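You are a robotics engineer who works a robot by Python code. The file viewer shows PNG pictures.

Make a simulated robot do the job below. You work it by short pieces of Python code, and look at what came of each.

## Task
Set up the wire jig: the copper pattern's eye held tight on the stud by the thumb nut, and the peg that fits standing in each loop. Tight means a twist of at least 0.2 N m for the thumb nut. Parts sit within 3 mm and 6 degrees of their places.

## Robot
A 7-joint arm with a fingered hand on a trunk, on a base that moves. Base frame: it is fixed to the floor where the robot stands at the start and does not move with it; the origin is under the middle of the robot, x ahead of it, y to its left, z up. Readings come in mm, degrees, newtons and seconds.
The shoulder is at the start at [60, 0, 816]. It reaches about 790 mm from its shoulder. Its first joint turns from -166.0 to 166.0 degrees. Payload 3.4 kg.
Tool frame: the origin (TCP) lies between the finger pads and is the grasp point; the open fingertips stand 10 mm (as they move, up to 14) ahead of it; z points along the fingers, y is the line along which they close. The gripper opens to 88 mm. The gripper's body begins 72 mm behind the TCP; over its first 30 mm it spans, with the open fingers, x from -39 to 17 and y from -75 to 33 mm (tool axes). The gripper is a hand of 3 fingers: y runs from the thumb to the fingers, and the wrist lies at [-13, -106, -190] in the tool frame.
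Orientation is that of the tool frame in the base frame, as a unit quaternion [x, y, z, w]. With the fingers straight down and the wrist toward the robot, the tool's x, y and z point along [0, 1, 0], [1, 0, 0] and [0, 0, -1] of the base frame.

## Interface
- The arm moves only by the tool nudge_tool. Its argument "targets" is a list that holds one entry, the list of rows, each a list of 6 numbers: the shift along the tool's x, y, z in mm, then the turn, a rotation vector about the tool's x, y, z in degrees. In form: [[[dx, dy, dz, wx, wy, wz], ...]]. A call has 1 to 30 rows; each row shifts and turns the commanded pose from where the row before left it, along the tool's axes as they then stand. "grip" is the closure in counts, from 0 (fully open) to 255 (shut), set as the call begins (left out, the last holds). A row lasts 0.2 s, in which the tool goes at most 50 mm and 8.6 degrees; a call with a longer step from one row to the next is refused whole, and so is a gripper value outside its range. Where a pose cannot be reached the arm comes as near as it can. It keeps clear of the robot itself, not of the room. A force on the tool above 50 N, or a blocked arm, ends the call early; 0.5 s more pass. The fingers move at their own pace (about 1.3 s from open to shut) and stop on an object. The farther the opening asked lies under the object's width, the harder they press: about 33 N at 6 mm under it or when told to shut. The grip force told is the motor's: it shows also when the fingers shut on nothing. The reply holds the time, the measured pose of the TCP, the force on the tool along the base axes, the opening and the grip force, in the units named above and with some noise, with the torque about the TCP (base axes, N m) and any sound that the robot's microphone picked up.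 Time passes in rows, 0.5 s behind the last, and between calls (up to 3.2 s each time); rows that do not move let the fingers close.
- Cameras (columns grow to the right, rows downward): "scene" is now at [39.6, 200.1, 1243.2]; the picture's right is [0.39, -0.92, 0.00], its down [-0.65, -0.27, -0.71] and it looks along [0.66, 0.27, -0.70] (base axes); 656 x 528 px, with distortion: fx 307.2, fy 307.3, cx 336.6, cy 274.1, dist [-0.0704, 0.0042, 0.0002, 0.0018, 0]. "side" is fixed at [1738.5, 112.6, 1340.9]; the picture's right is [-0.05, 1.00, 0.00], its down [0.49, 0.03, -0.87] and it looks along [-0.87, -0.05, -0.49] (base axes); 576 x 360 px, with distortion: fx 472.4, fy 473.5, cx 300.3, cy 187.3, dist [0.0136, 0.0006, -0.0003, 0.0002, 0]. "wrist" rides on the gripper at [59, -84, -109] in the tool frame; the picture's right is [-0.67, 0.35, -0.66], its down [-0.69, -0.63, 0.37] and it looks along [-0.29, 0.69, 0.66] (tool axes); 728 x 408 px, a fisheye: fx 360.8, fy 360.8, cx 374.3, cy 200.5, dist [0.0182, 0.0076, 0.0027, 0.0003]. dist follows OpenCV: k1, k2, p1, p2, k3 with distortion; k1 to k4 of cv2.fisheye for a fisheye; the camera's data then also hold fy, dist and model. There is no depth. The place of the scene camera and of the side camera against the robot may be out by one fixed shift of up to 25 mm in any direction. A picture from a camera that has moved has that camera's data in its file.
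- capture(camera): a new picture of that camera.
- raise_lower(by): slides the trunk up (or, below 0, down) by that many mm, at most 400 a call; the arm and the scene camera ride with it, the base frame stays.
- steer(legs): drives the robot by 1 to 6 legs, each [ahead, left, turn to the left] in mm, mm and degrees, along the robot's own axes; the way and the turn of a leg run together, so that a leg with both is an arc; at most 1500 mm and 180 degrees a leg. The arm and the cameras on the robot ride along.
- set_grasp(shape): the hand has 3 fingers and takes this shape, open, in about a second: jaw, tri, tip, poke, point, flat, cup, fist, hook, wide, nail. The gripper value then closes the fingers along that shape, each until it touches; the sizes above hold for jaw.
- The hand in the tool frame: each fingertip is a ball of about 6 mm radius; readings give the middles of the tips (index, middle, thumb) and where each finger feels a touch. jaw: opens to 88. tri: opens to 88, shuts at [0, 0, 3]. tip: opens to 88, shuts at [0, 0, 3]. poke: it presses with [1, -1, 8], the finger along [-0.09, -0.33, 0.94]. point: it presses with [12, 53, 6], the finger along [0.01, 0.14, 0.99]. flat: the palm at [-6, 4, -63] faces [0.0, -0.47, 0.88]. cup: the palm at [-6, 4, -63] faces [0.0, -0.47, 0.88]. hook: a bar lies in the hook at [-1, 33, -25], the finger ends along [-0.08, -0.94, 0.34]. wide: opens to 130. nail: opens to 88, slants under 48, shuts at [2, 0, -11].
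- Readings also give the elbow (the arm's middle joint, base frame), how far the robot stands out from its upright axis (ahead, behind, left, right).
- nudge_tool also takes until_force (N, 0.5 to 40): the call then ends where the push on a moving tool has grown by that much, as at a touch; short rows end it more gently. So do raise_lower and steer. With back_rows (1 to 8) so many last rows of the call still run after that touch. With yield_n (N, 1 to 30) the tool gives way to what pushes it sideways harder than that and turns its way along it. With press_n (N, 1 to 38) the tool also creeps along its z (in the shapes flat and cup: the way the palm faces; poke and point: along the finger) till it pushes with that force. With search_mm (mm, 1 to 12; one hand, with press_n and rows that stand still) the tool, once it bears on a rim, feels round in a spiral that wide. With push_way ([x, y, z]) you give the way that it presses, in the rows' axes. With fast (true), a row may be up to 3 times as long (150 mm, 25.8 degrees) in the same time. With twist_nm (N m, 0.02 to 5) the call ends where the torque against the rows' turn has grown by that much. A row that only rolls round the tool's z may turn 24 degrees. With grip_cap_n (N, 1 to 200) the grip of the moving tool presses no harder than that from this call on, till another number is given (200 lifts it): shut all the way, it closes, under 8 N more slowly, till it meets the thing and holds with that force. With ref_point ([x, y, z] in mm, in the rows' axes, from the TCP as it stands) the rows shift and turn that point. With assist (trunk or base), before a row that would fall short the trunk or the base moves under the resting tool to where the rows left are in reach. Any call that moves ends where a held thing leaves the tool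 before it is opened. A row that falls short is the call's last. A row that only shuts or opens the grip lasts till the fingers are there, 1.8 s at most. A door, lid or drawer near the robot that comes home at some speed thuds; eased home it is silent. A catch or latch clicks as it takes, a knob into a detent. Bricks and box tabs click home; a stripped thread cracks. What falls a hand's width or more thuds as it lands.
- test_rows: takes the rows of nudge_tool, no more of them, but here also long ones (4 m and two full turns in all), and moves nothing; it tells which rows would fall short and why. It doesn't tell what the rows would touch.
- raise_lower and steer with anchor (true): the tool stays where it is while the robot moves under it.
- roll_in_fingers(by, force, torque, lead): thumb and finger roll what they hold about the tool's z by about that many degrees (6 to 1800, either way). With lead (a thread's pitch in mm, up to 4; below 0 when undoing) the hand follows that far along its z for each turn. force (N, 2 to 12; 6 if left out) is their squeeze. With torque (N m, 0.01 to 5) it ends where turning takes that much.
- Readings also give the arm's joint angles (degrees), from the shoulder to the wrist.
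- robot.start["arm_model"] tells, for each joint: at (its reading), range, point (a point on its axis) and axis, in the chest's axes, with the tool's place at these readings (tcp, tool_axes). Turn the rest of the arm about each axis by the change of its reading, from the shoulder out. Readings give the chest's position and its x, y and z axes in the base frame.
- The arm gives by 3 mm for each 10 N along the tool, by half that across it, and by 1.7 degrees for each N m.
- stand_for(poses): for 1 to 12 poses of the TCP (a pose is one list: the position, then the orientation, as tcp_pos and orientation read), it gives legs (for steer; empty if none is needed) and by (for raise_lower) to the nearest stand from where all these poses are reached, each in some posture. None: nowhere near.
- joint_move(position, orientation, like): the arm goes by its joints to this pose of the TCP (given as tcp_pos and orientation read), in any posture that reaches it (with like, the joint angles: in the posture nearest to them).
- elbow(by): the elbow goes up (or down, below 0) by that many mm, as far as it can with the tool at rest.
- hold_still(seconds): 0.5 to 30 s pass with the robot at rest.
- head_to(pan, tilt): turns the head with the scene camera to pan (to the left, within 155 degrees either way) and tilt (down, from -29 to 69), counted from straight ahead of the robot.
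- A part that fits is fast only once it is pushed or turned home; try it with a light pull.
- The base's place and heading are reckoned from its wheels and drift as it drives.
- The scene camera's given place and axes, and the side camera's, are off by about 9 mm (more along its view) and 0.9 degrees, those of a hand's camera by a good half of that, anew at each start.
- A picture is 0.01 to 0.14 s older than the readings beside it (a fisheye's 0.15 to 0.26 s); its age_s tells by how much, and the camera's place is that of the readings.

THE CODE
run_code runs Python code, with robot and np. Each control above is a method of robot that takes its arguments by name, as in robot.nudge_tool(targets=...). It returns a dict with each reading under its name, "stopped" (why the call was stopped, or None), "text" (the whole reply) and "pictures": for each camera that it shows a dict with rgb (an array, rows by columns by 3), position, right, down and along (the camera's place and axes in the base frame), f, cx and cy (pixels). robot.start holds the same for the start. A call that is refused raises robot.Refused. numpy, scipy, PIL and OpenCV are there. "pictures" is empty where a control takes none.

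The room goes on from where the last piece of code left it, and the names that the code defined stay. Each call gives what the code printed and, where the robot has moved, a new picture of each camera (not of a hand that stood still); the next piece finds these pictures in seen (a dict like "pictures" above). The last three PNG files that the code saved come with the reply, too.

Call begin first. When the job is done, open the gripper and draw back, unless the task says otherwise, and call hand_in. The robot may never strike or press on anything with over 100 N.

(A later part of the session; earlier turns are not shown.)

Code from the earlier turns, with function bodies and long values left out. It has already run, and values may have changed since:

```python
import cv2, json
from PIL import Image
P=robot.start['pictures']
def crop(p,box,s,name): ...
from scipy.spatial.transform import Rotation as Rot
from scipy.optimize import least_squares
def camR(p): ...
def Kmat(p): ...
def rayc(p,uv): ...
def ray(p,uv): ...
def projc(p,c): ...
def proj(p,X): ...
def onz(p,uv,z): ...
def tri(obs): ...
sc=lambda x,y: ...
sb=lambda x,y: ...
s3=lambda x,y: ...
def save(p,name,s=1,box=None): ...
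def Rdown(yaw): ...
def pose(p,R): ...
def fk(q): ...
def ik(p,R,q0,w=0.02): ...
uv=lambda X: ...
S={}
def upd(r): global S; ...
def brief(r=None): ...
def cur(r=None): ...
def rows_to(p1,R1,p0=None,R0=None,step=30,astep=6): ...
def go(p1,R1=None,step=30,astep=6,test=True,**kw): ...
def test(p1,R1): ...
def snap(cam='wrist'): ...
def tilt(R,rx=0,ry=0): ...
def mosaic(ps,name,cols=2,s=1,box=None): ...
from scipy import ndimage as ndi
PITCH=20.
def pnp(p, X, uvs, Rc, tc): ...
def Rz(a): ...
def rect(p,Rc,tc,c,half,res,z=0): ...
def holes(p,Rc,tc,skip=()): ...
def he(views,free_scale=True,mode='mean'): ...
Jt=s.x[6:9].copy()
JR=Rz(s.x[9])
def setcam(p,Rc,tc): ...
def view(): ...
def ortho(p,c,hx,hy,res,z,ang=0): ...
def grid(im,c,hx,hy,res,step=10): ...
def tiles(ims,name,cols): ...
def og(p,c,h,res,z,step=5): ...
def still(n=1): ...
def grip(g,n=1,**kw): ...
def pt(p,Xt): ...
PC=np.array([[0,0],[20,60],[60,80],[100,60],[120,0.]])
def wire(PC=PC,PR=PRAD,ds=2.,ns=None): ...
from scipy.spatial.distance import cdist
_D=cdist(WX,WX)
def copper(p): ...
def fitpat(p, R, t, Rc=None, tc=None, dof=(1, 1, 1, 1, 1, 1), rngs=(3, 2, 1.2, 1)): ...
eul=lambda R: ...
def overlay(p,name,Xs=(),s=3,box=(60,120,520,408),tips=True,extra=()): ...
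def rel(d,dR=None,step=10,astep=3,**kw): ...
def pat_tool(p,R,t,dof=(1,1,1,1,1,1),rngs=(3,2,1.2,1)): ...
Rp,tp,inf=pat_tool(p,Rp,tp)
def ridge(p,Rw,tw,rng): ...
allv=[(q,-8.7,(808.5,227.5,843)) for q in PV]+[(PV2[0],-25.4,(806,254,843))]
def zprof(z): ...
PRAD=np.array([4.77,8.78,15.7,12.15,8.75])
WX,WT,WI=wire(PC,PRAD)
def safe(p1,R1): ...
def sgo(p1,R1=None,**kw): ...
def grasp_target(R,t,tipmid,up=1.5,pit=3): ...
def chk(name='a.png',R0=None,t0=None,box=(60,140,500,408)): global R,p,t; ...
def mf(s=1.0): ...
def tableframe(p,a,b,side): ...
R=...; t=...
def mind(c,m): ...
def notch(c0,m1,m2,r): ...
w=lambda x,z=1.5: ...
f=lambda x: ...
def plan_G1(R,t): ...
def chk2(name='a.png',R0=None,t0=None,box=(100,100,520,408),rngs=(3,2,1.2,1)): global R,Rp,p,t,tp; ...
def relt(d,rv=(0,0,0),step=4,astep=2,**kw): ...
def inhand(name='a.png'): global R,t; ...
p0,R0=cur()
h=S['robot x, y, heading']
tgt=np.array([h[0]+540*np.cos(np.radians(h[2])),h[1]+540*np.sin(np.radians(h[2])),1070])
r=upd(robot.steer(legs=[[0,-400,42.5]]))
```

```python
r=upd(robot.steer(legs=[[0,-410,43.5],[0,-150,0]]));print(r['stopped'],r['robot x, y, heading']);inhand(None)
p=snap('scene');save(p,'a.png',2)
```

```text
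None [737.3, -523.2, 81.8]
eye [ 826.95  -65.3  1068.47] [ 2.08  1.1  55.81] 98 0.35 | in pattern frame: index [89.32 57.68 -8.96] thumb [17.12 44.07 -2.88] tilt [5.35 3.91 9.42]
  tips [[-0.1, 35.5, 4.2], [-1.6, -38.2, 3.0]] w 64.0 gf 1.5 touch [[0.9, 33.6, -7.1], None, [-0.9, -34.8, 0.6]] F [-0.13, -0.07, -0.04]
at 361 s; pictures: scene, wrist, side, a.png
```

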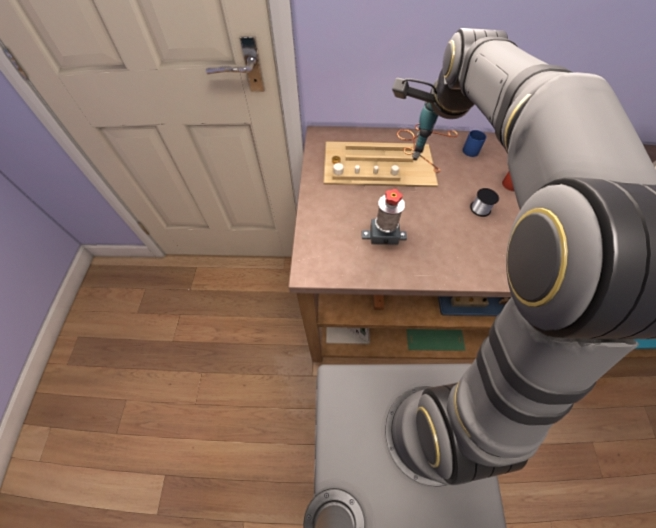

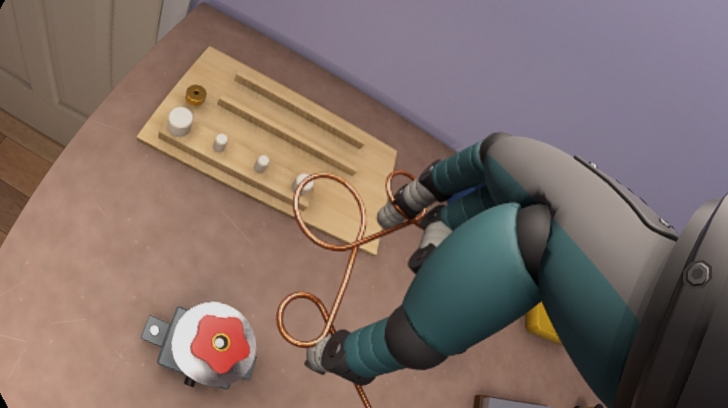

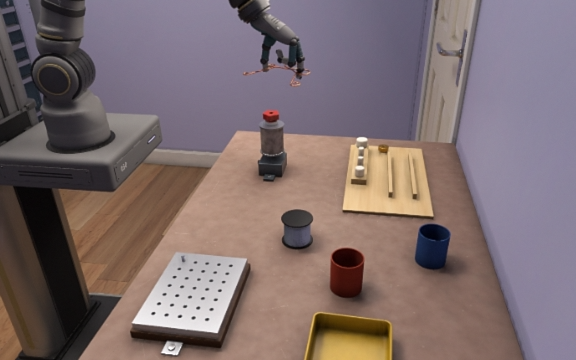

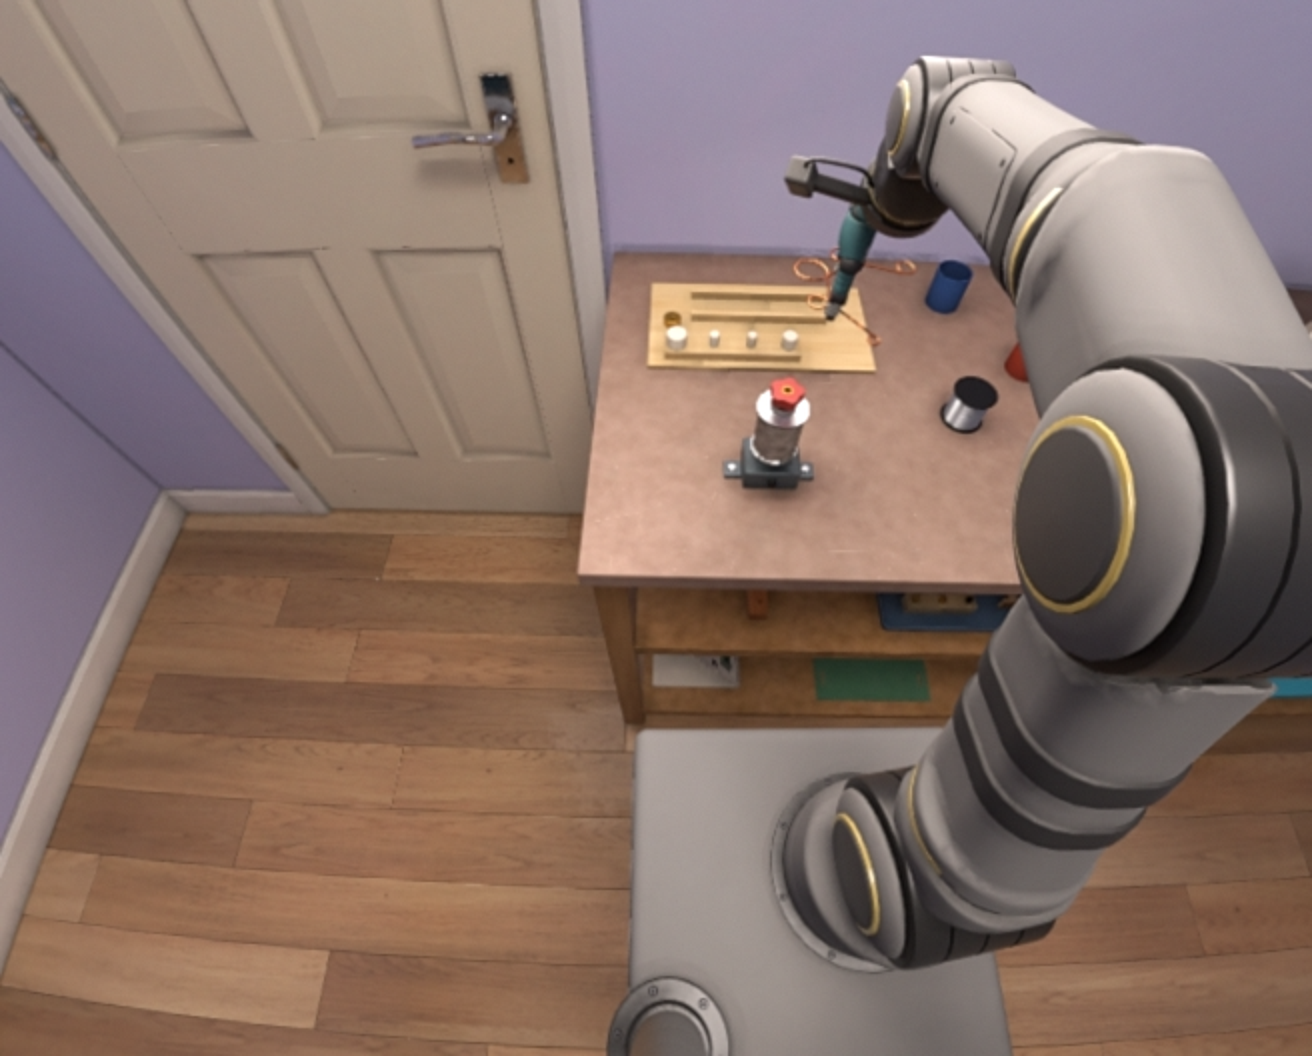

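```python
O2,U2,V2=tableframe(p,(289,286),(508,291.5),'long')
rb=np.r_[S['robot x, y, heading'][:2],821]
print(O2,np.degrees(np.arctan2(U2[1],U2[0])),'robot u,v',(rb-O2)@U2,(rb-O2)@V2)
du=300-(rb-O2)@U2;dv=-255-(rb-O2)@V2;d=du*U2+dv*V2;h=np.radians(S['robot x, y, heading'][2])
leg=[float(d[0]*np.cos(h)+d[1]*np.sin(h)),float(-d[0]*np.sin(h)+d[1]*np.cos(h)),0];print(leg)
assert abs(leg[0])<200 and abs(leg[1])<120
r=upd(robot.steer(legs=[leg]));print(r['stopped'],r['robot x, y, heading']);inhand(None)
def tool_for(Rw,tw): Rt=Rw@Rp.T; return tw-Rt@tp,Rt
Rw=Rz(-8.2)@Rot.from_euler('xyz',[2,0,0],degrees=True).as_matrix()
g,Rg=tool_for(Rw,np.array([1146,-137,1000.]));print(g,Rg)
sgo(g,Rg,step=15,astep=3);sgo(g-[0,0,80],Rg,step=15);inhand();brief()
```

```text
[ 523.72 -138.84  821.  ] -10.070605645989147 robot u,v 277.31906229431513 -341.2239293270552
[85.43761920165264, -25.48340928838931, 0]
None [776.0, -446.4, 81.7]
eye [ 865.72   16.03 1068.91] [ 2.12  1.12 55.73] 100 0.29 | in pattern frame: index [89.37 57.72 -8.99] thumb [17.18 44.06 -2.97] tilt [5.28 3.87 9.47]
  tips [[-0.1, 35.5, 4.2], [-1.6, -38.2, 3.0]] w 64.0 gf 1.0 touch [[0.6, 34.3, -7.2], None, [-1.3, -34.3, 0.2]] F [0.31, 0.2, -0.51]
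[1207.58  -93.63  999.39] [[-0.02  1.   -0.06]
 [ 0.99  0.02  0.12]
 [ 0.13 -0.06 -0.99]]
eye [1145.5  -135.81  920.62] [ 1.42  0.12 -8.31] 106 0.38 | in pattern frame: index [89.69 57.8  -9.59] thumb [17.51 44.06 -3.52] tilt [5.88 3.92 9.51]
  tips [[-0.1, 35.5, 4.2], [-1.6, -38.2, 3.0]] w 63.9 gf 2.2 touch [[1.3, 33.9, -7.7], None, [-0.7, -34.9, -0.3]] F [0.01, 0.17, 0.09]
stop None | tcp [1207.1, -92.7, 918.3] F [0.7, 0.2, -0.2] M [0.05, -0.01, 0.0] w 63.9 gf 2.2 q [18.7, 29.4, -31.1, 99.6, -0.7, 24.0, 41.3]
at 372 s; pictures: scene, wrist, side, a.png
```

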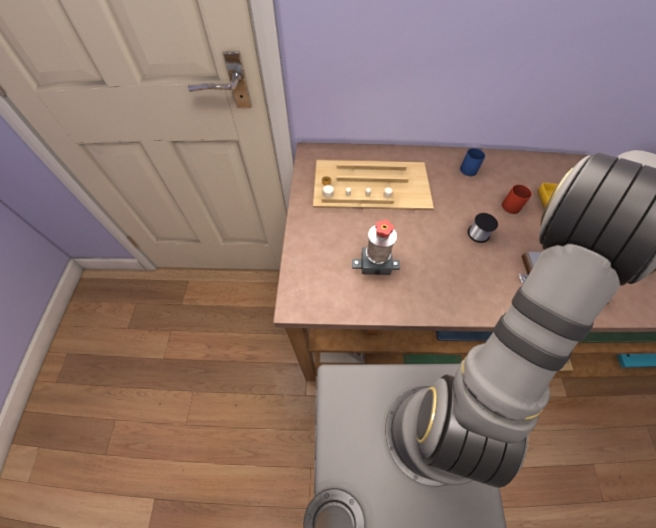

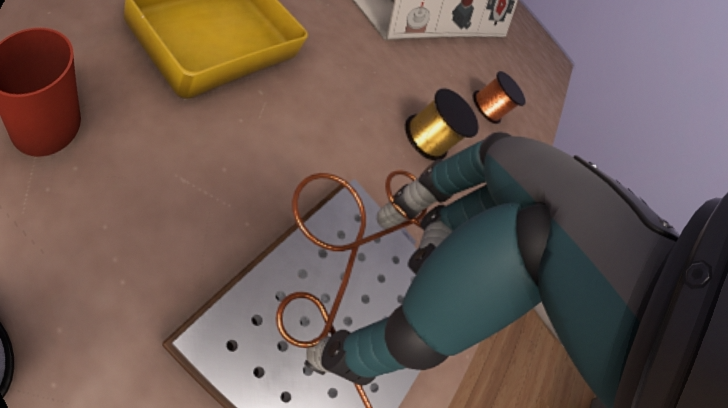

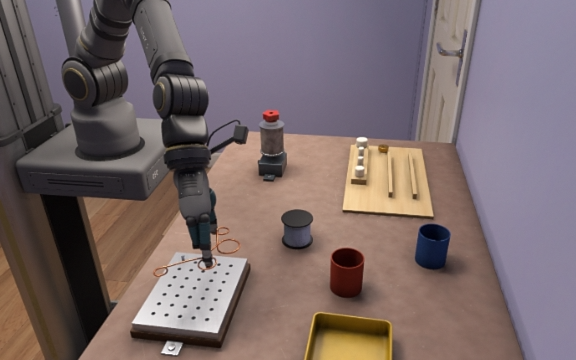

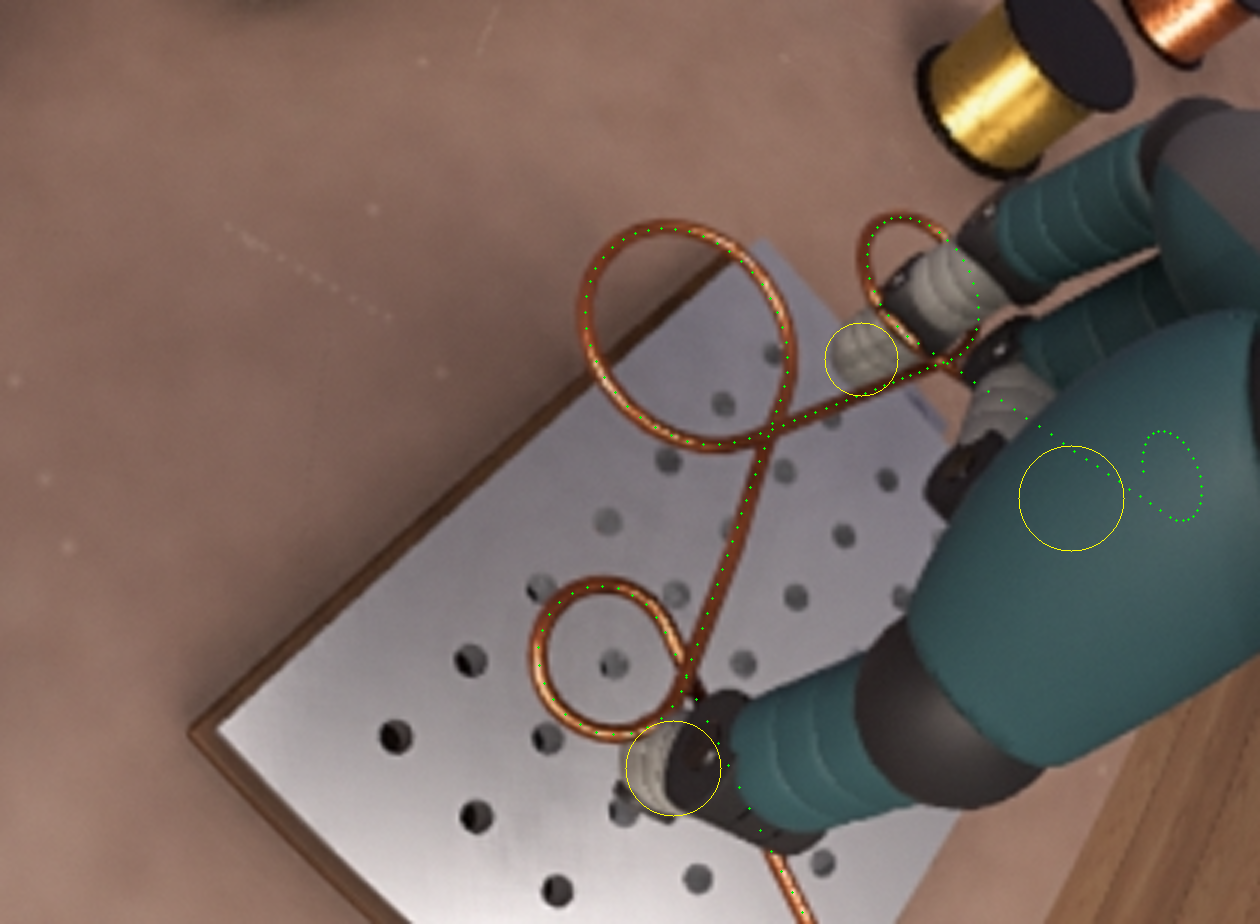

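```python
def fitjig(p,seed=None,skip=(),upd_=True):
    global JR,Jt
    Rc,tc=JR.T@camR(p),JR.T@(p['position']-Jt)
    if seed:
        X=np.array([[i*PITCH,j*PITCH,0] for i,j in seed]);Rc,tc,e=pnp(p,X,np.array(list(seed.values()),float),Rc,tc)
    for it in range(2):
        H=holes(p,Rc,tc,skip);X=np.array([[i*PITCH,j*PITCH,0] for i,j in H]);uvs=np.array([h[0] for h in H.values()])
        Rc,tc,e=pnp(p,X,uvs,Rc,tc)
    p['Rc'],p['tc']=Rc,tc;Rj=camR(p)@Rc.T;tj=p['position']-Rj@tc
    print('  jig: holes',len(H),'rms',np.sqrt((e**2).mean()).round(2),'at',tj,eul(Rj))
    if upd_:
        c=tj+Rj@[40,50,0];JR=Rz(eul(Rj)[2]);Jt=c-JR@[40,50,0]
    return Rc,tc
def injig(p,R,t):
    M=p['Rc']@camR(p).T;return M@R,M@(t-p['position'])+p['tc']
fitjig(p,{(0,4):(231.5,345),(0,3):(258.5,372),(1,4):(256.5,320),(6,4):(357,218),(0,2):(285.5,396.5)})
HV=[p]
Rw=JR@Rot.from_euler('xyz',[9.5,-2.2,0],degrees=True).as_matrix()
g,Rg=tool_for(Rw,Jt+[0,0,22]);print(g,Rg[:,2])
sgo(g+[0,0,20],Rg,step=8,astep=2);sgo(g,Rg,step=8);inhand();HV.append(p);fitjig(p);a,b=injig(p,R,t);print('in jig',b,eul(a));brief()
save(snap('side'),'b.png',8,(130,215,260,305))
```

```text
jig: holes 12 rms 0.06 at [1151.49 -153.26  845.86] [ 0.11 -0.   -9.45]
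[1214.03 -111.51  875.65] [-0.    0.26 -0.97]
eye [1152.5  -153.58  865.05] [ 9.51 -2.17 -9.41] 106 0.4 | in pattern frame: index [89.69 57.74 -9.56] thumb [17.49 44.11 -3.52] tilt [5.84 3.89 9.43]
  tips [[-0.1, 35.5, 4.2], [-1.6, -38.2, 3.0]] w 63.9 gf 1.9 touch [[0.2, 34.1, -6.2], None, [-1.1, -35.7, -0.6]] F [0.19, -0.21, -0.5]
  jig: holes 13 rms 0.29 at [1152.84 -153.17  845.77] [-0.07  0.15 -9.43]
in jig [-0.32 -0.48 19.28] [ 9.57 -2.32  0.02]
stop None | tcp [1214.1, -112.5, 872.5] F [0.6, -0.4, 1.2] M [-0.02, 0.0, 0.01] w 63.9 gf 1.9 q [28.1, 30.2, -23.5, 109.3, 4.6, 4.7, 37.1]
at 376 s; pictures: scene, wrist, side, a.png, b.png
```

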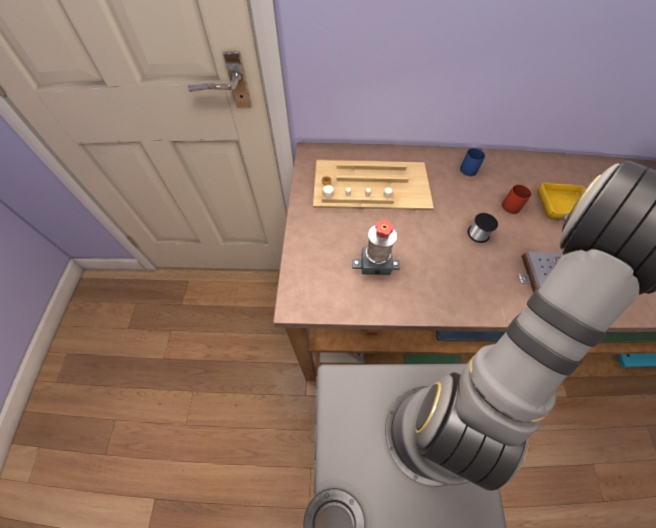

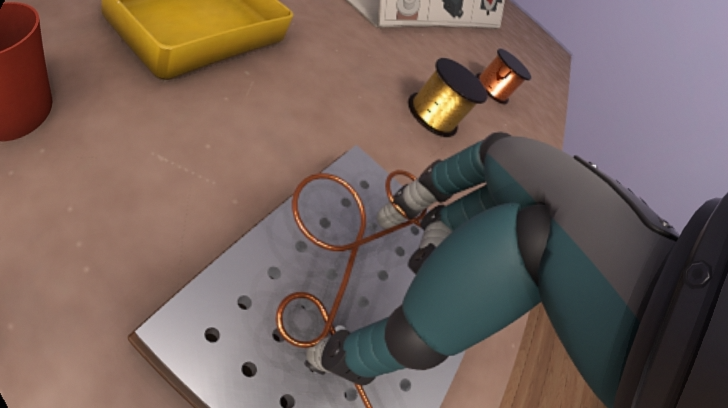

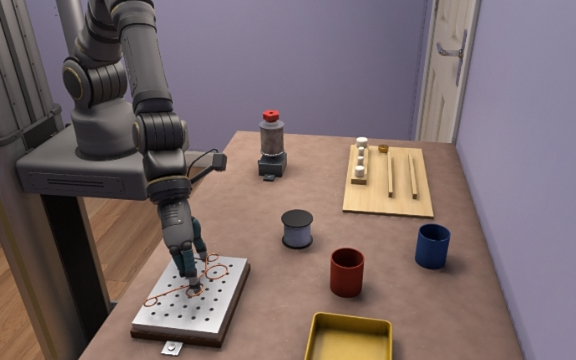

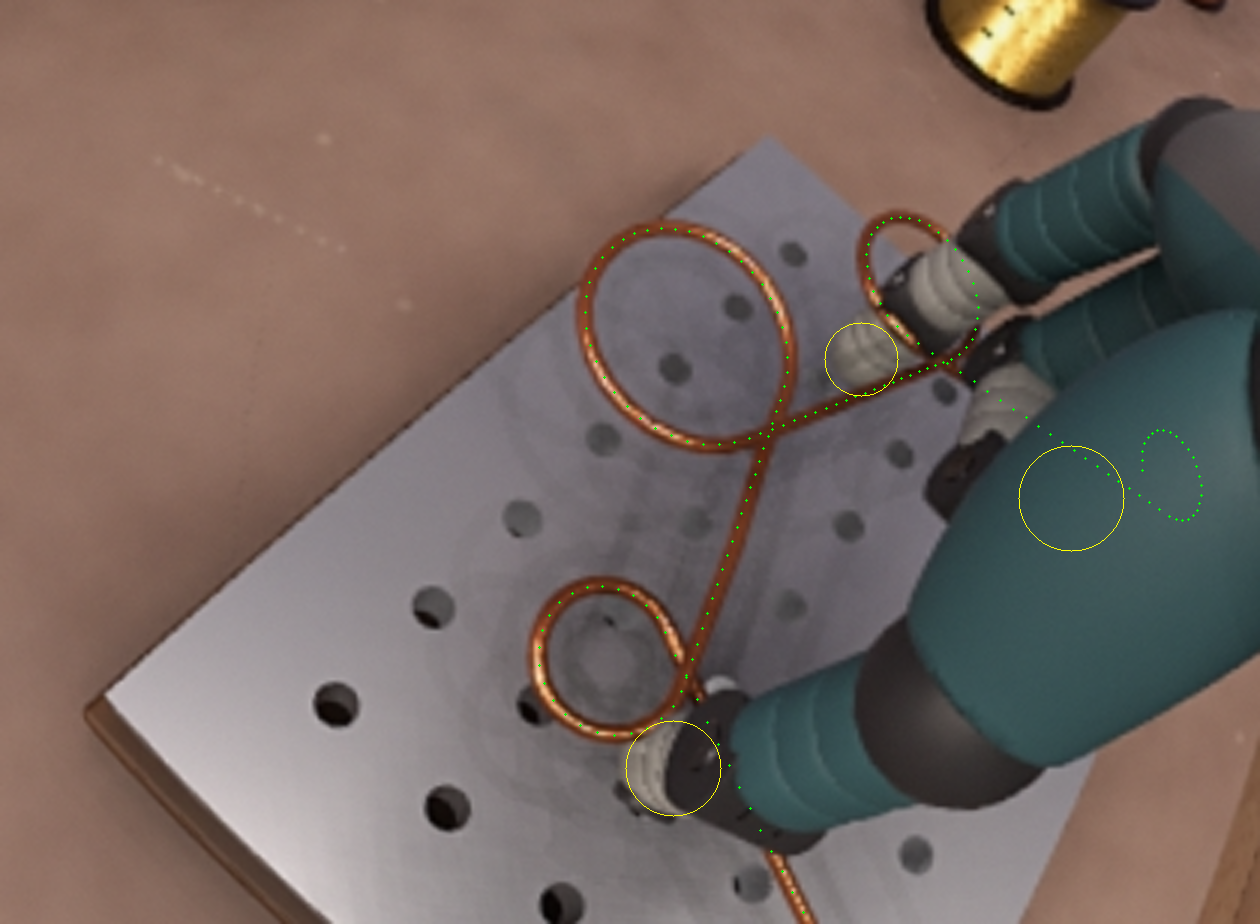

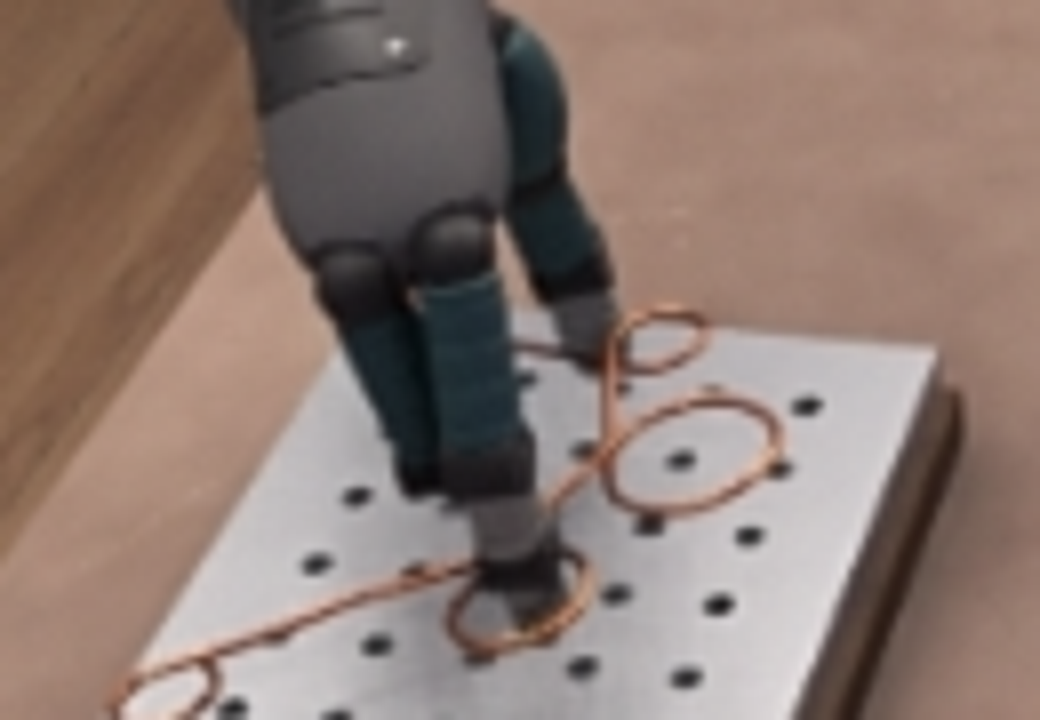

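```python
ps=P['side'];seed={(0,4):s3(846,248),(6,0):s3(305,581),(6,4):s3(680,623),(0,1):s3(598,224),(3,2):s3(593,404),(1,0):s3(485,270)}
X=np.array([[i*PITCH,j*PITCH,0] for i,j in seed]);SRc,Stc,e=pnp(ps,X,np.array(list(seed.values())),JR.T@camR(ps),JR.T@(ps['position']-Jt))
G=np.asarray(ps['rgb']).astype(float).mean(2);X=[];Uv=[]
for i in range(7):
    for j in range(5):
        if i==j==0:continue
        u=projc(ps,(np.array([i*20.,j*20,0])-Stc)@SRc)[0];x0,y0=np.round(u).astype(int);w=G[y0-3:y0+4,x0-4:x0+5];w=np.clip(np.median(w)-w-8,0,None);yy,xx=np.mgrid[y0-3:y0+4,x0-4:x0+5]
        X.append([i*20.,j*20,0]);Uv.append([(w*xx).sum()/w.sum(),(w*yy).sum()/w.sum()])
SRc,Stc,e=pnp(ps,np.array(X),np.array(Uv),SRc,Stc);print(Stc,np.sqrt((e**2).mean()))
def fit2(p,sv,a,b,rngs=(2.5,1.5,1.2)):
    cams=[(p,p['Rc'],p['tc']),(sv,SRc,Stc)];c0=np.array([60,40,0.])
    for rng in rngs:
        ob=[ridge(q,Rc.T@a,Rc.T@(b-tc),rng) for q,Rc,tc in cams]
        def ps_(x):R2=Rot.from_rotvec(x[3:]/100).as_matrix()@a;return R2,b+a@c0-R2@c0+x[:3]
        def f(x):
            R2,t2=ps_(x);return np.concatenate([((projc(q,(WX[i]@R2.T+t2-tc)@Rc)-u)*n).sum(1)*w for (q,Rc,tc),(i,u,n),w in zip(cams,ob,(1,2))])
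        s=least_squares(f,np.zeros(6),loss='cauchy',f_scale=.4);a,b=ps_(s.x)
    n0=len(ob[0][0]);print('  joint: eye',b,eul(a),'n',n0,len(ob[1][0]),'med',np.median(abs(s.fun[:n0])).round(2),np.median(abs(s.fun[n0:])/2).round(2))
    return a,b
def sideov(sv,a,b,name):
    im=cv2.resize(np.asarray(sv['rgb']).astype(np.uint8)[235:335,130:260],None,fx=8,fy=8,interpolation=cv2.INTER_CUBIC)
    for u in projc(sv,(WX@a.T+b-Stc)@SRc):cv2.circle(im,(int((u[0]-130+.5)*8),int((u[1]-235+.5)*8)),1,(0,255,0),-1)
    Image.fromarray(im).save(name)
sv=snap('side');a,b=injig(p,R,t);a,b=fit2(p,sv,a,b);sideov(sv,a,b,'a.png')
```

```text
[584.92 285.39 489.68] 0.045953959723397206
Traceback (most recent call last):
  File "code55", line 25, in <module>
    sv=snap('side');a,b=injig(p,R,t);a,b=fit2(p,sv,a,b);sideov(sv,a,b,'a.png')
                                         ~~~~^^^^^^^^^^
  File "code55", line 14, in fit2
    ob=[ridge(q,Rc.T@a,Rc.T@(b-tc),rng) for q,Rc,tc in cams]
        ~~~~~^^^^^^^^^^^^^^^^^^^^^^^^^^
  File "code27", line 19, in ridge
    o=np.array(out);ridge.w=np.median(o[:,5]);return o[:,0].astype(int),o[:,1:3],o[:,3:5]
                                      ~^^^^^
IndexError: too many indices for array: array is 1-dimensional, but 2 were indexed
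at 376 s; pictures: none, as the robot has not moved
```

```python
def ridge_s(p,Rw,tw,rng):
    a=np.asarray(p['rgb']).astype(np.float32);C=(a[...,0]-a[...,2])/(a[...,0]+a[...,2]+30);s=np.arange(-3.5,3.51,.1);out=[]
    U=projc(p,WX@Rw.T+tw);D=cdist(U,U)
    for i in range(len(WX)):
        if ((D[i]<4)&(_D[i]>7)).any():continue
        u=projc(p,np.array([WX[i],WX[i]+.1*WT[i]])@Rw.T+tw);d=u[1]-u[0];d/=np.linalg.norm(d);n=np.array([-d[1],d[0]])
        v=u[0]+s[:,None]*n;pr=ndi.map_coordinates(C,[v[:,1],v[:,0]],order=1)
        bg=max(pr[:5].mean(),pr[-5:].mean())
        if bg>0.07 or pr.max()-bg<0.06:continue
        w=np.clip(pr-bg-.3*(pr.max()-bg),0,None);out.append((i,*(u[0]+n*(w*s).sum()/w.sum()),*n))
    o=np.array(out);return o[:,0].astype(int),o[:,1:3],o[:,3:5]
def fit2(p,sv,a,b,rngs=(2.5,1.5,1.2)):
    cams=[(p,p['Rc'],p['tc']),(sv,SRc,Stc)];c0=np.array([60,40,0.])
    for rng in rngs:
        ob=[fn(q,Rc.T@a,Rc.T@(b-tc),rng) for (q,Rc,tc),fn in zip(cams,(ridge,ridge_s))]
        def ps_(x):R2=Rot.from_rotvec(x[3:]/100).as_matrix()@a;return R2,b+a@c0-R2@c0+x[:3]
        def f(x):
            R2,t2=ps_(x);return np.concatenate([((projc(q,(WX[i]@R2.T+t2-tc)@Rc)-u)*n).sum(1)*w for (q,Rc,tc),(i,u,n),w in zip(cams,ob,(1,2))])
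        s=least_squares(f,np.zeros(6),loss='cauchy',f_scale=.4);a,b=ps_(s.x)
    n0=len(ob[0][0]);print('  joint: eye',b,eul(a),'n',n0,len(ob[1][0]),'med',np.median(abs(s.fun[:n0])).round(2),np.median(abs(s.fun[n0:])/2).round(2))
    return a,b
a,b=injig(p,R,t);a,b=fit2(p,sv,a,b);sideov(sv,a,b,'a.png')
```

```text
joint: eye [ 0.88 -0.48 17.02] [10.07 -2.75  0.19] n 105 58 med 0.49 0.15
at 376 s; pictures: a.png
```

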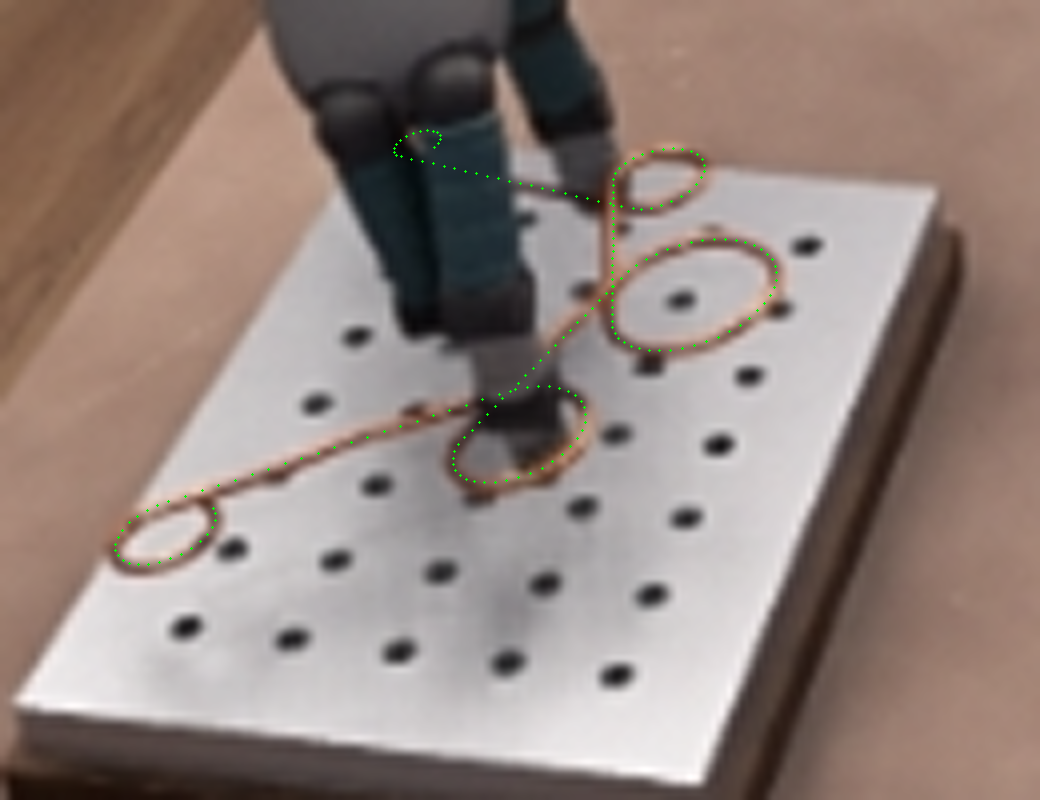

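```python
items=[]
for q,a_,t_ in allv:
    R_,t_,inf=fitpat(q,Rz(a_),np.array(t_,float));items.append([(q,camR(q),q['position'],ridge,1)]+[R_,t_])
items.append([(p,p['Rc'],p['tc'],ridge,1),(sv,SRc,Stc,ridge_s,2),a,b])
def model(x):
    X,T,I=wire(PC,x[:5]);Z=np.zeros(len(I));k=x[5:]
    for j in (1,2,3):
        m=I==j;Z[m]=np.interp(np.linspace(0,1,m.sum()),np.linspace(0,1,7),k[:7])
    m=I==4;Z[m]=k[7];m=I==0;Z[m]=k[8]
    m=I==10;Z[m]=np.interp(np.linspace(0,1,22)[1:-1],[0,.5,1],[k[8],k[9],k[0]])
    for j in (11,12):m=I==j;Z[m]=np.interp(np.linspace(0,1,22)[1:-1],[0,.25,.5,.75,1],[k[6],*k[10:13],k[0]])
    m=I==13;Z[m]=np.interp(np.linspace(0,1,22)[1:-1],[0,.25,.5,.75,1],[k[6],*k[13:16],k[7]])
    X[:,2]=Z;return X
x0=np.r_[PRAD,np.linspace(0,3.5,7),0,0,0,2.6,1.75,.9,2.6,1.75,.9];xm=x0.copy()
for it in range(2):
    OB=[[fn(q,Rc.T@I_[-2],Rc.T@(I_[-1]-tc),1.2) for q,Rc,tc,fn,w in I_[:-2]] for I_ in items]
    def f(x):
        X=model(x[:21]);o=[]
        for k,I_ in enumerate(items):
            y=x[21+6*k:27+6*k];R2=Rot.from_rotvec(y[3:]/100).as_matrix()@I_[-2];t2=I_[-1]+y[:3]
            for (q,Rc,tc,fn,w),(i,u,n) in zip(I_[:-2],OB[k]):o.append(((projc(q,(X[i]@R2.T+t2-tc)@Rc)-u)*n).sum(1)*w)
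        f.parts=o;return np.r_[np.concatenate(o),x[5]*5,x[12]*5,x[13]*5,(x[:21]-x0)*.05]
    s=least_squares(f,np.r_[xm,np.zeros(6*len(items))],loss='cauchy',f_scale=.3);f(s.x);xm=s.x[:21]
    for k,I_ in enumerate(items):
        y=s.x[21+6*k:27+6*k];I_[-2]=Rot.from_rotvec(y[3:]/100).as_matrix()@I_[-2];I_[-1]=I_[-1]+y[:3]
    WX=model(xm);print(xm[:5],xm[5:12],xm[12:15],xm[15:18],xm[18:],[round(float(np.median(abs(o))),2) for o in f.parts])
for I_ in items:print(I_[-1],eul(I_[-2]))
a,b=items[-1][-2:];sideov(sv,a,b,'a.png')
```

```text
[ 4.74  8.86 15.82 12.32  8.8 ] [0.03 0.02 0.24 0.19 0.4  2.13 2.91] [-0.03  0.   -0.06] [2.56 2.31 0.39] [2.42 2.23 0.2 ] [0.09, 0.07, 0.09, 0.09, 0.09, 0.08, 0.12, 0.26]
[ 4.74  8.86 15.82 12.32  8.8 ] [0.03 0.03 0.25 0.17 0.43 2.16 2.94] [-0.04  0.   -0.12] [2.57 2.27 0.35] [2.43 2.22 0.18] [0.09, 0.08, 0.09, 0.08, 0.11, 0.09, 0.12, 0.26]
[808.66 227.09 842.76] [ 1.78  1.55 -8.86]
[808.28 227.32 843.46] [ 1.78  1.84 -8.62]
[807.81 227.86 842.62] [ 1.78  1.75 -8.68]
[808.56 227.79 842.15] [ 1.74  1.67 -8.75]
[809.03 227.23 843.81] [ 1.75  1.82 -8.69]
[806.13 254.37 843.39] [  1.75   1.95 -25.75]
[ 1.19 -0.29 15.44] [11.58 -3.22  0.15]
at 376 s; pictures: a.png
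```

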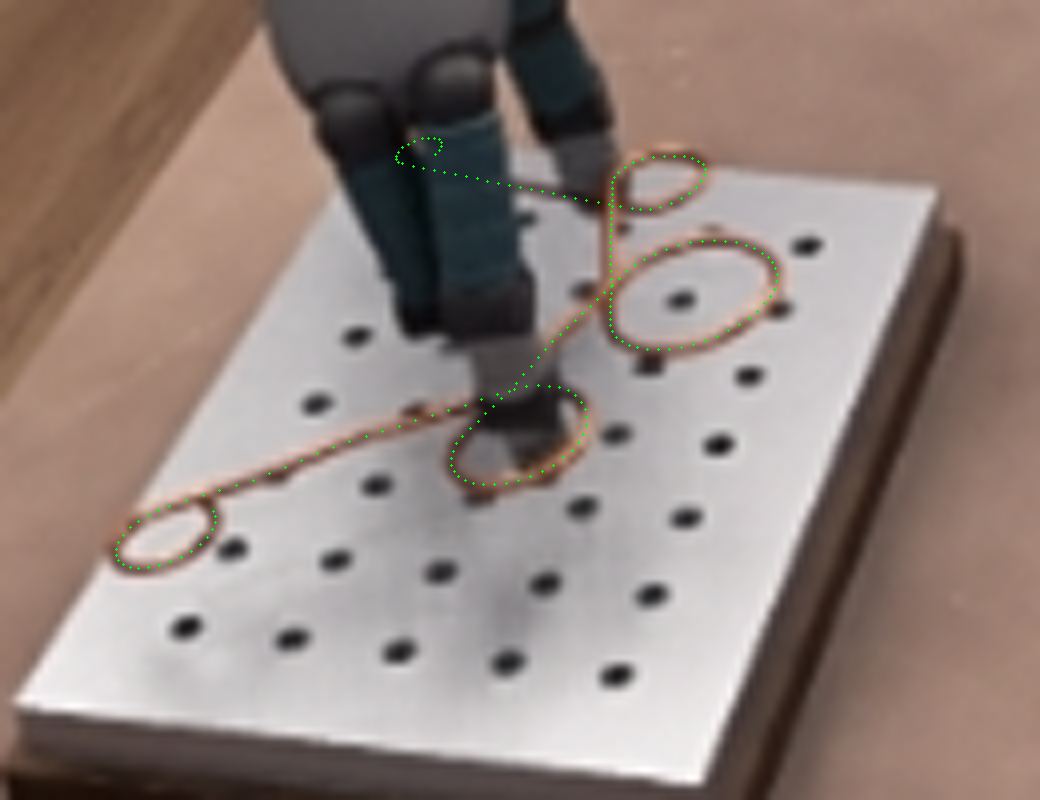

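```python
PRAD=xm[:5].copy();_,WT,WI=wire(PC,PRAD)
def fitjig(p,seed=None,skip=(),upd_=True,quiet=False):
    global JR,Jt
    Rc,tc=JR.T@camR(p),JR.T@(p['position']-Jt)
    if seed:
        X=np.array([[i*PITCH,j*PITCH,0] for i,j in seed]);Rc,tc,e=pnp(p,X,np.array(list(seed.values()),float),Rc,tc)
    for it in range(2):
        H=holes(p,Rc,tc,skip);X=np.array([[i*PITCH,j*PITCH,0] for i,j in H]);uvs=np.array([h[0] for h in H.values()])
        Rc,tc,e=pnp(p,X,uvs,Rc,tc)
        ok=np.linalg.norm(e,axis=1)<0.45
        if ok.sum()>=6:Rc,tc,e=pnp(p,X[ok],uvs[ok],Rc,tc)
    p['Rc'],p['tc']=Rc,tc;Rj=camR(p)@Rc.T;tj=p['position']-Rj@tc
    if not quiet:print('  jig: holes',len(e),'rms',np.sqrt((e**2).mean()).round(2),'at',tj,eul(Rj))
    if upd_:
        c=tj+Rj@[40,50,0];JR=Rz(eul(Rj)[2]);Jt=c-JR@[40,50,0]
    return Rc,tc
def meas(name='a.png'):
    global a,b,sv
    inhand(name);fitjig(p);a,b=injig(p,R,t);print('  wrist: eye',b,eul(a),'tips z',[round(float((a@Rp.T@(np.array(f)-tp)+b)[2]),1) for f in S['fingertips'][::2]]);sv=snap('side');a2,b2=fit2(p,sv,a,b);sideov(sv,a2,b2,'b.png')
meas()
```

```text
eye [1153.67 -153.64  862.18] [11.26 -2.84 -9.28] 105 0.12 | in pattern frame: index [88.8  57.47 -9.38] thumb [16.61 44.35 -2.13] tilt [4.2  4.8  9.06]
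  tips [[-0.1, 35.5, 4.2], [-1.6, -38.2, 3.0]] w 63.9 gf 1.5 touch [[1.4, 34.3, -6.6], None, [-0.7, -35.1, -0.4]] F [0.05, 0.04, 0.04]
  jig: holes 12 rms 0.09 at [1152.81 -153.17  845.69] [ 0.07  0.15 -9.42]
  wrist: eye [ 0.88 -0.3  16.49] [11.19 -2.99  0.14] tips z [23.1, 23.9]
  joint: eye [ 1.17 -0.25 15.74] [11.46 -3.11  0.15] n 105 66 med 0.13 0.12
at 377 s; pictures: scene, wrist, side, a.png, b.png
```

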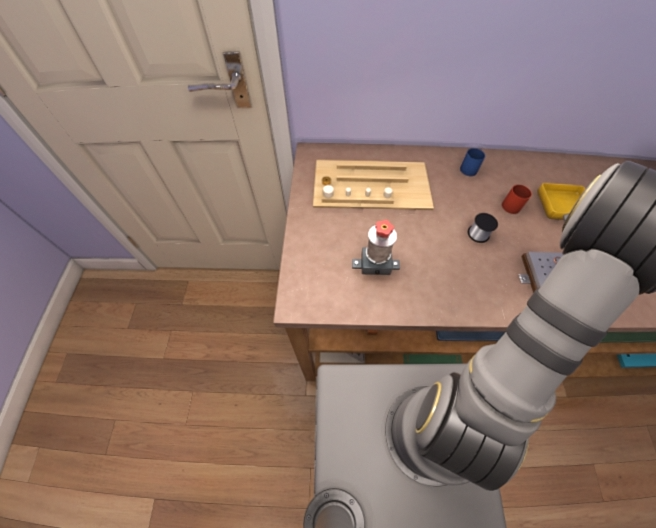

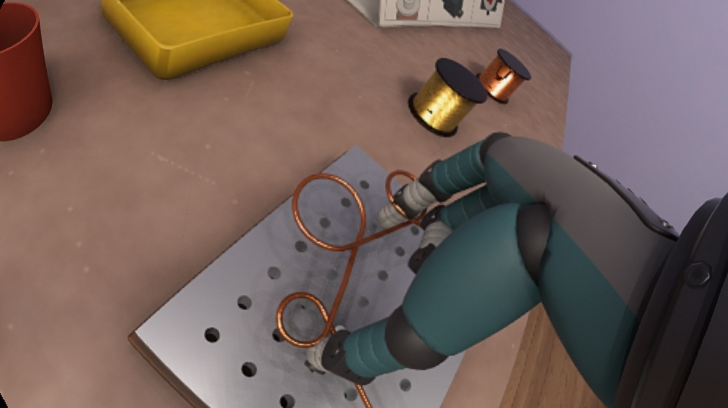

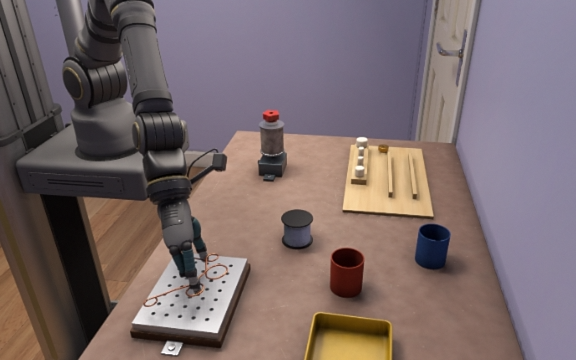

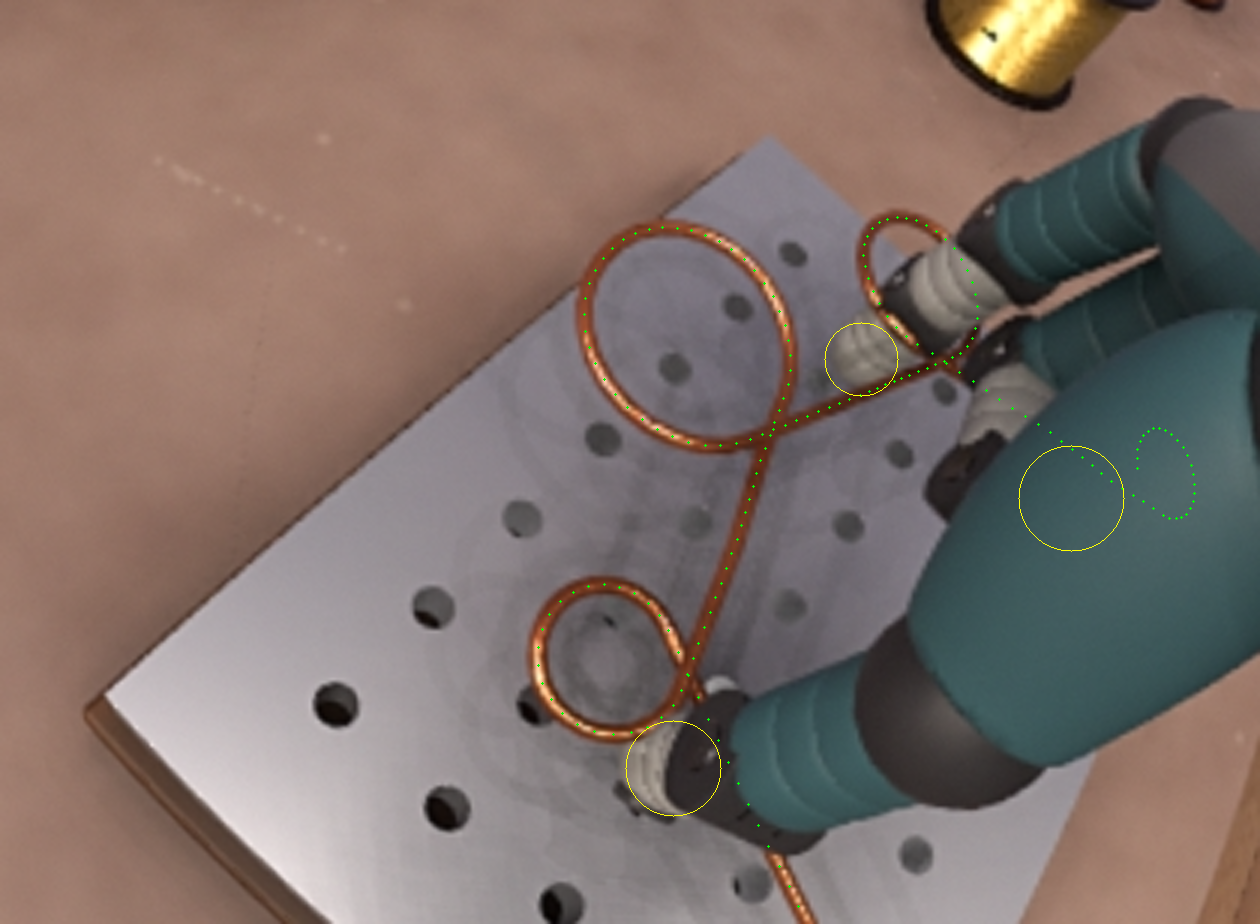

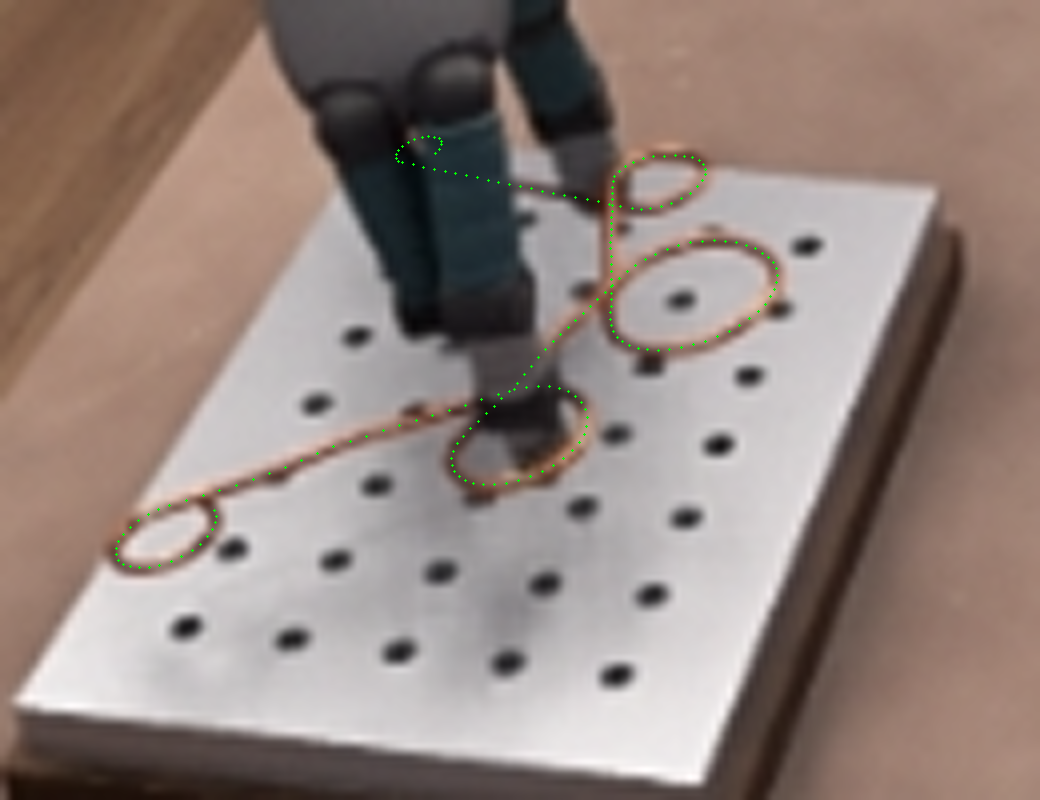

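```python
rel(JR@[-0.8,0.3,-2.0],step=1);meas()
rel(JR@[-b[0],-b[1],0]*0.8+[0,0,8.0-b[2]],step=1.5,until_force=3);meas()
```

```text
eye [1153.   -153.44  861.7 ] [11.33 -2.8  -9.35] 104 0.12 | in pattern frame: index [88.77 57.45 -9.33] thumb [16.58 44.36 -2.04] tilt [4.13 4.83 9.04]
  tips [[-0.1, 35.5, 4.2], [-1.6, -38.2, 3.0]] w 63.9 gf 1.4 touch [[0.8, 34.4, -6.7], None, [-0.7, -35.1, 0.0]] F [0.09, -0.12, 0.32]
  jig: holes 12 rms 0.1 at [1152.06 -153.38  845.95] [ 0.07  0.21 -9.47]
  wrist: eye [ 0.87  0.11 15.76] [11.26 -3.01  0.13] tips z [22.5, 23.3]
  joint: eye [ 1.16  0.15 15.06] [11.44 -3.17  0.12] n 104 66 med 0.12 0.11
eye [1152.15 -152.95  856.88] [ 7.86 -3.37 -9.44] 105 0.12 | in pattern frame: index [88.81 58.17 -9.42] thumb [16.69 44.65 -2.23] tilt [7.61 4.83 9.34]
  tips [[-0.1, 35.5, 4.2], [-1.6, -38.2, 3.0]] w 63.9 gf 1.2 touch [[0.3, 33.9, -6.9], None, [-0.5, -35.3, 0.4]] F [0.34, -0.18, -0.37]
  jig: holes 9 rms 0.09 at [1151.49 -153.2   847.05] [-0.05  0.09 -9.47]
  wrist: eye [0.59 0.34 9.82] [ 7.91 -3.46  0.03] tips z [13.9, 14.8]
  joint: eye [0.96 0.36 8.94] [ 8.19 -3.6   0.05] n 105 79 med 0.13 0.11
at 381 s; pictures: scene, wrist, side, a.png, b.png
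```

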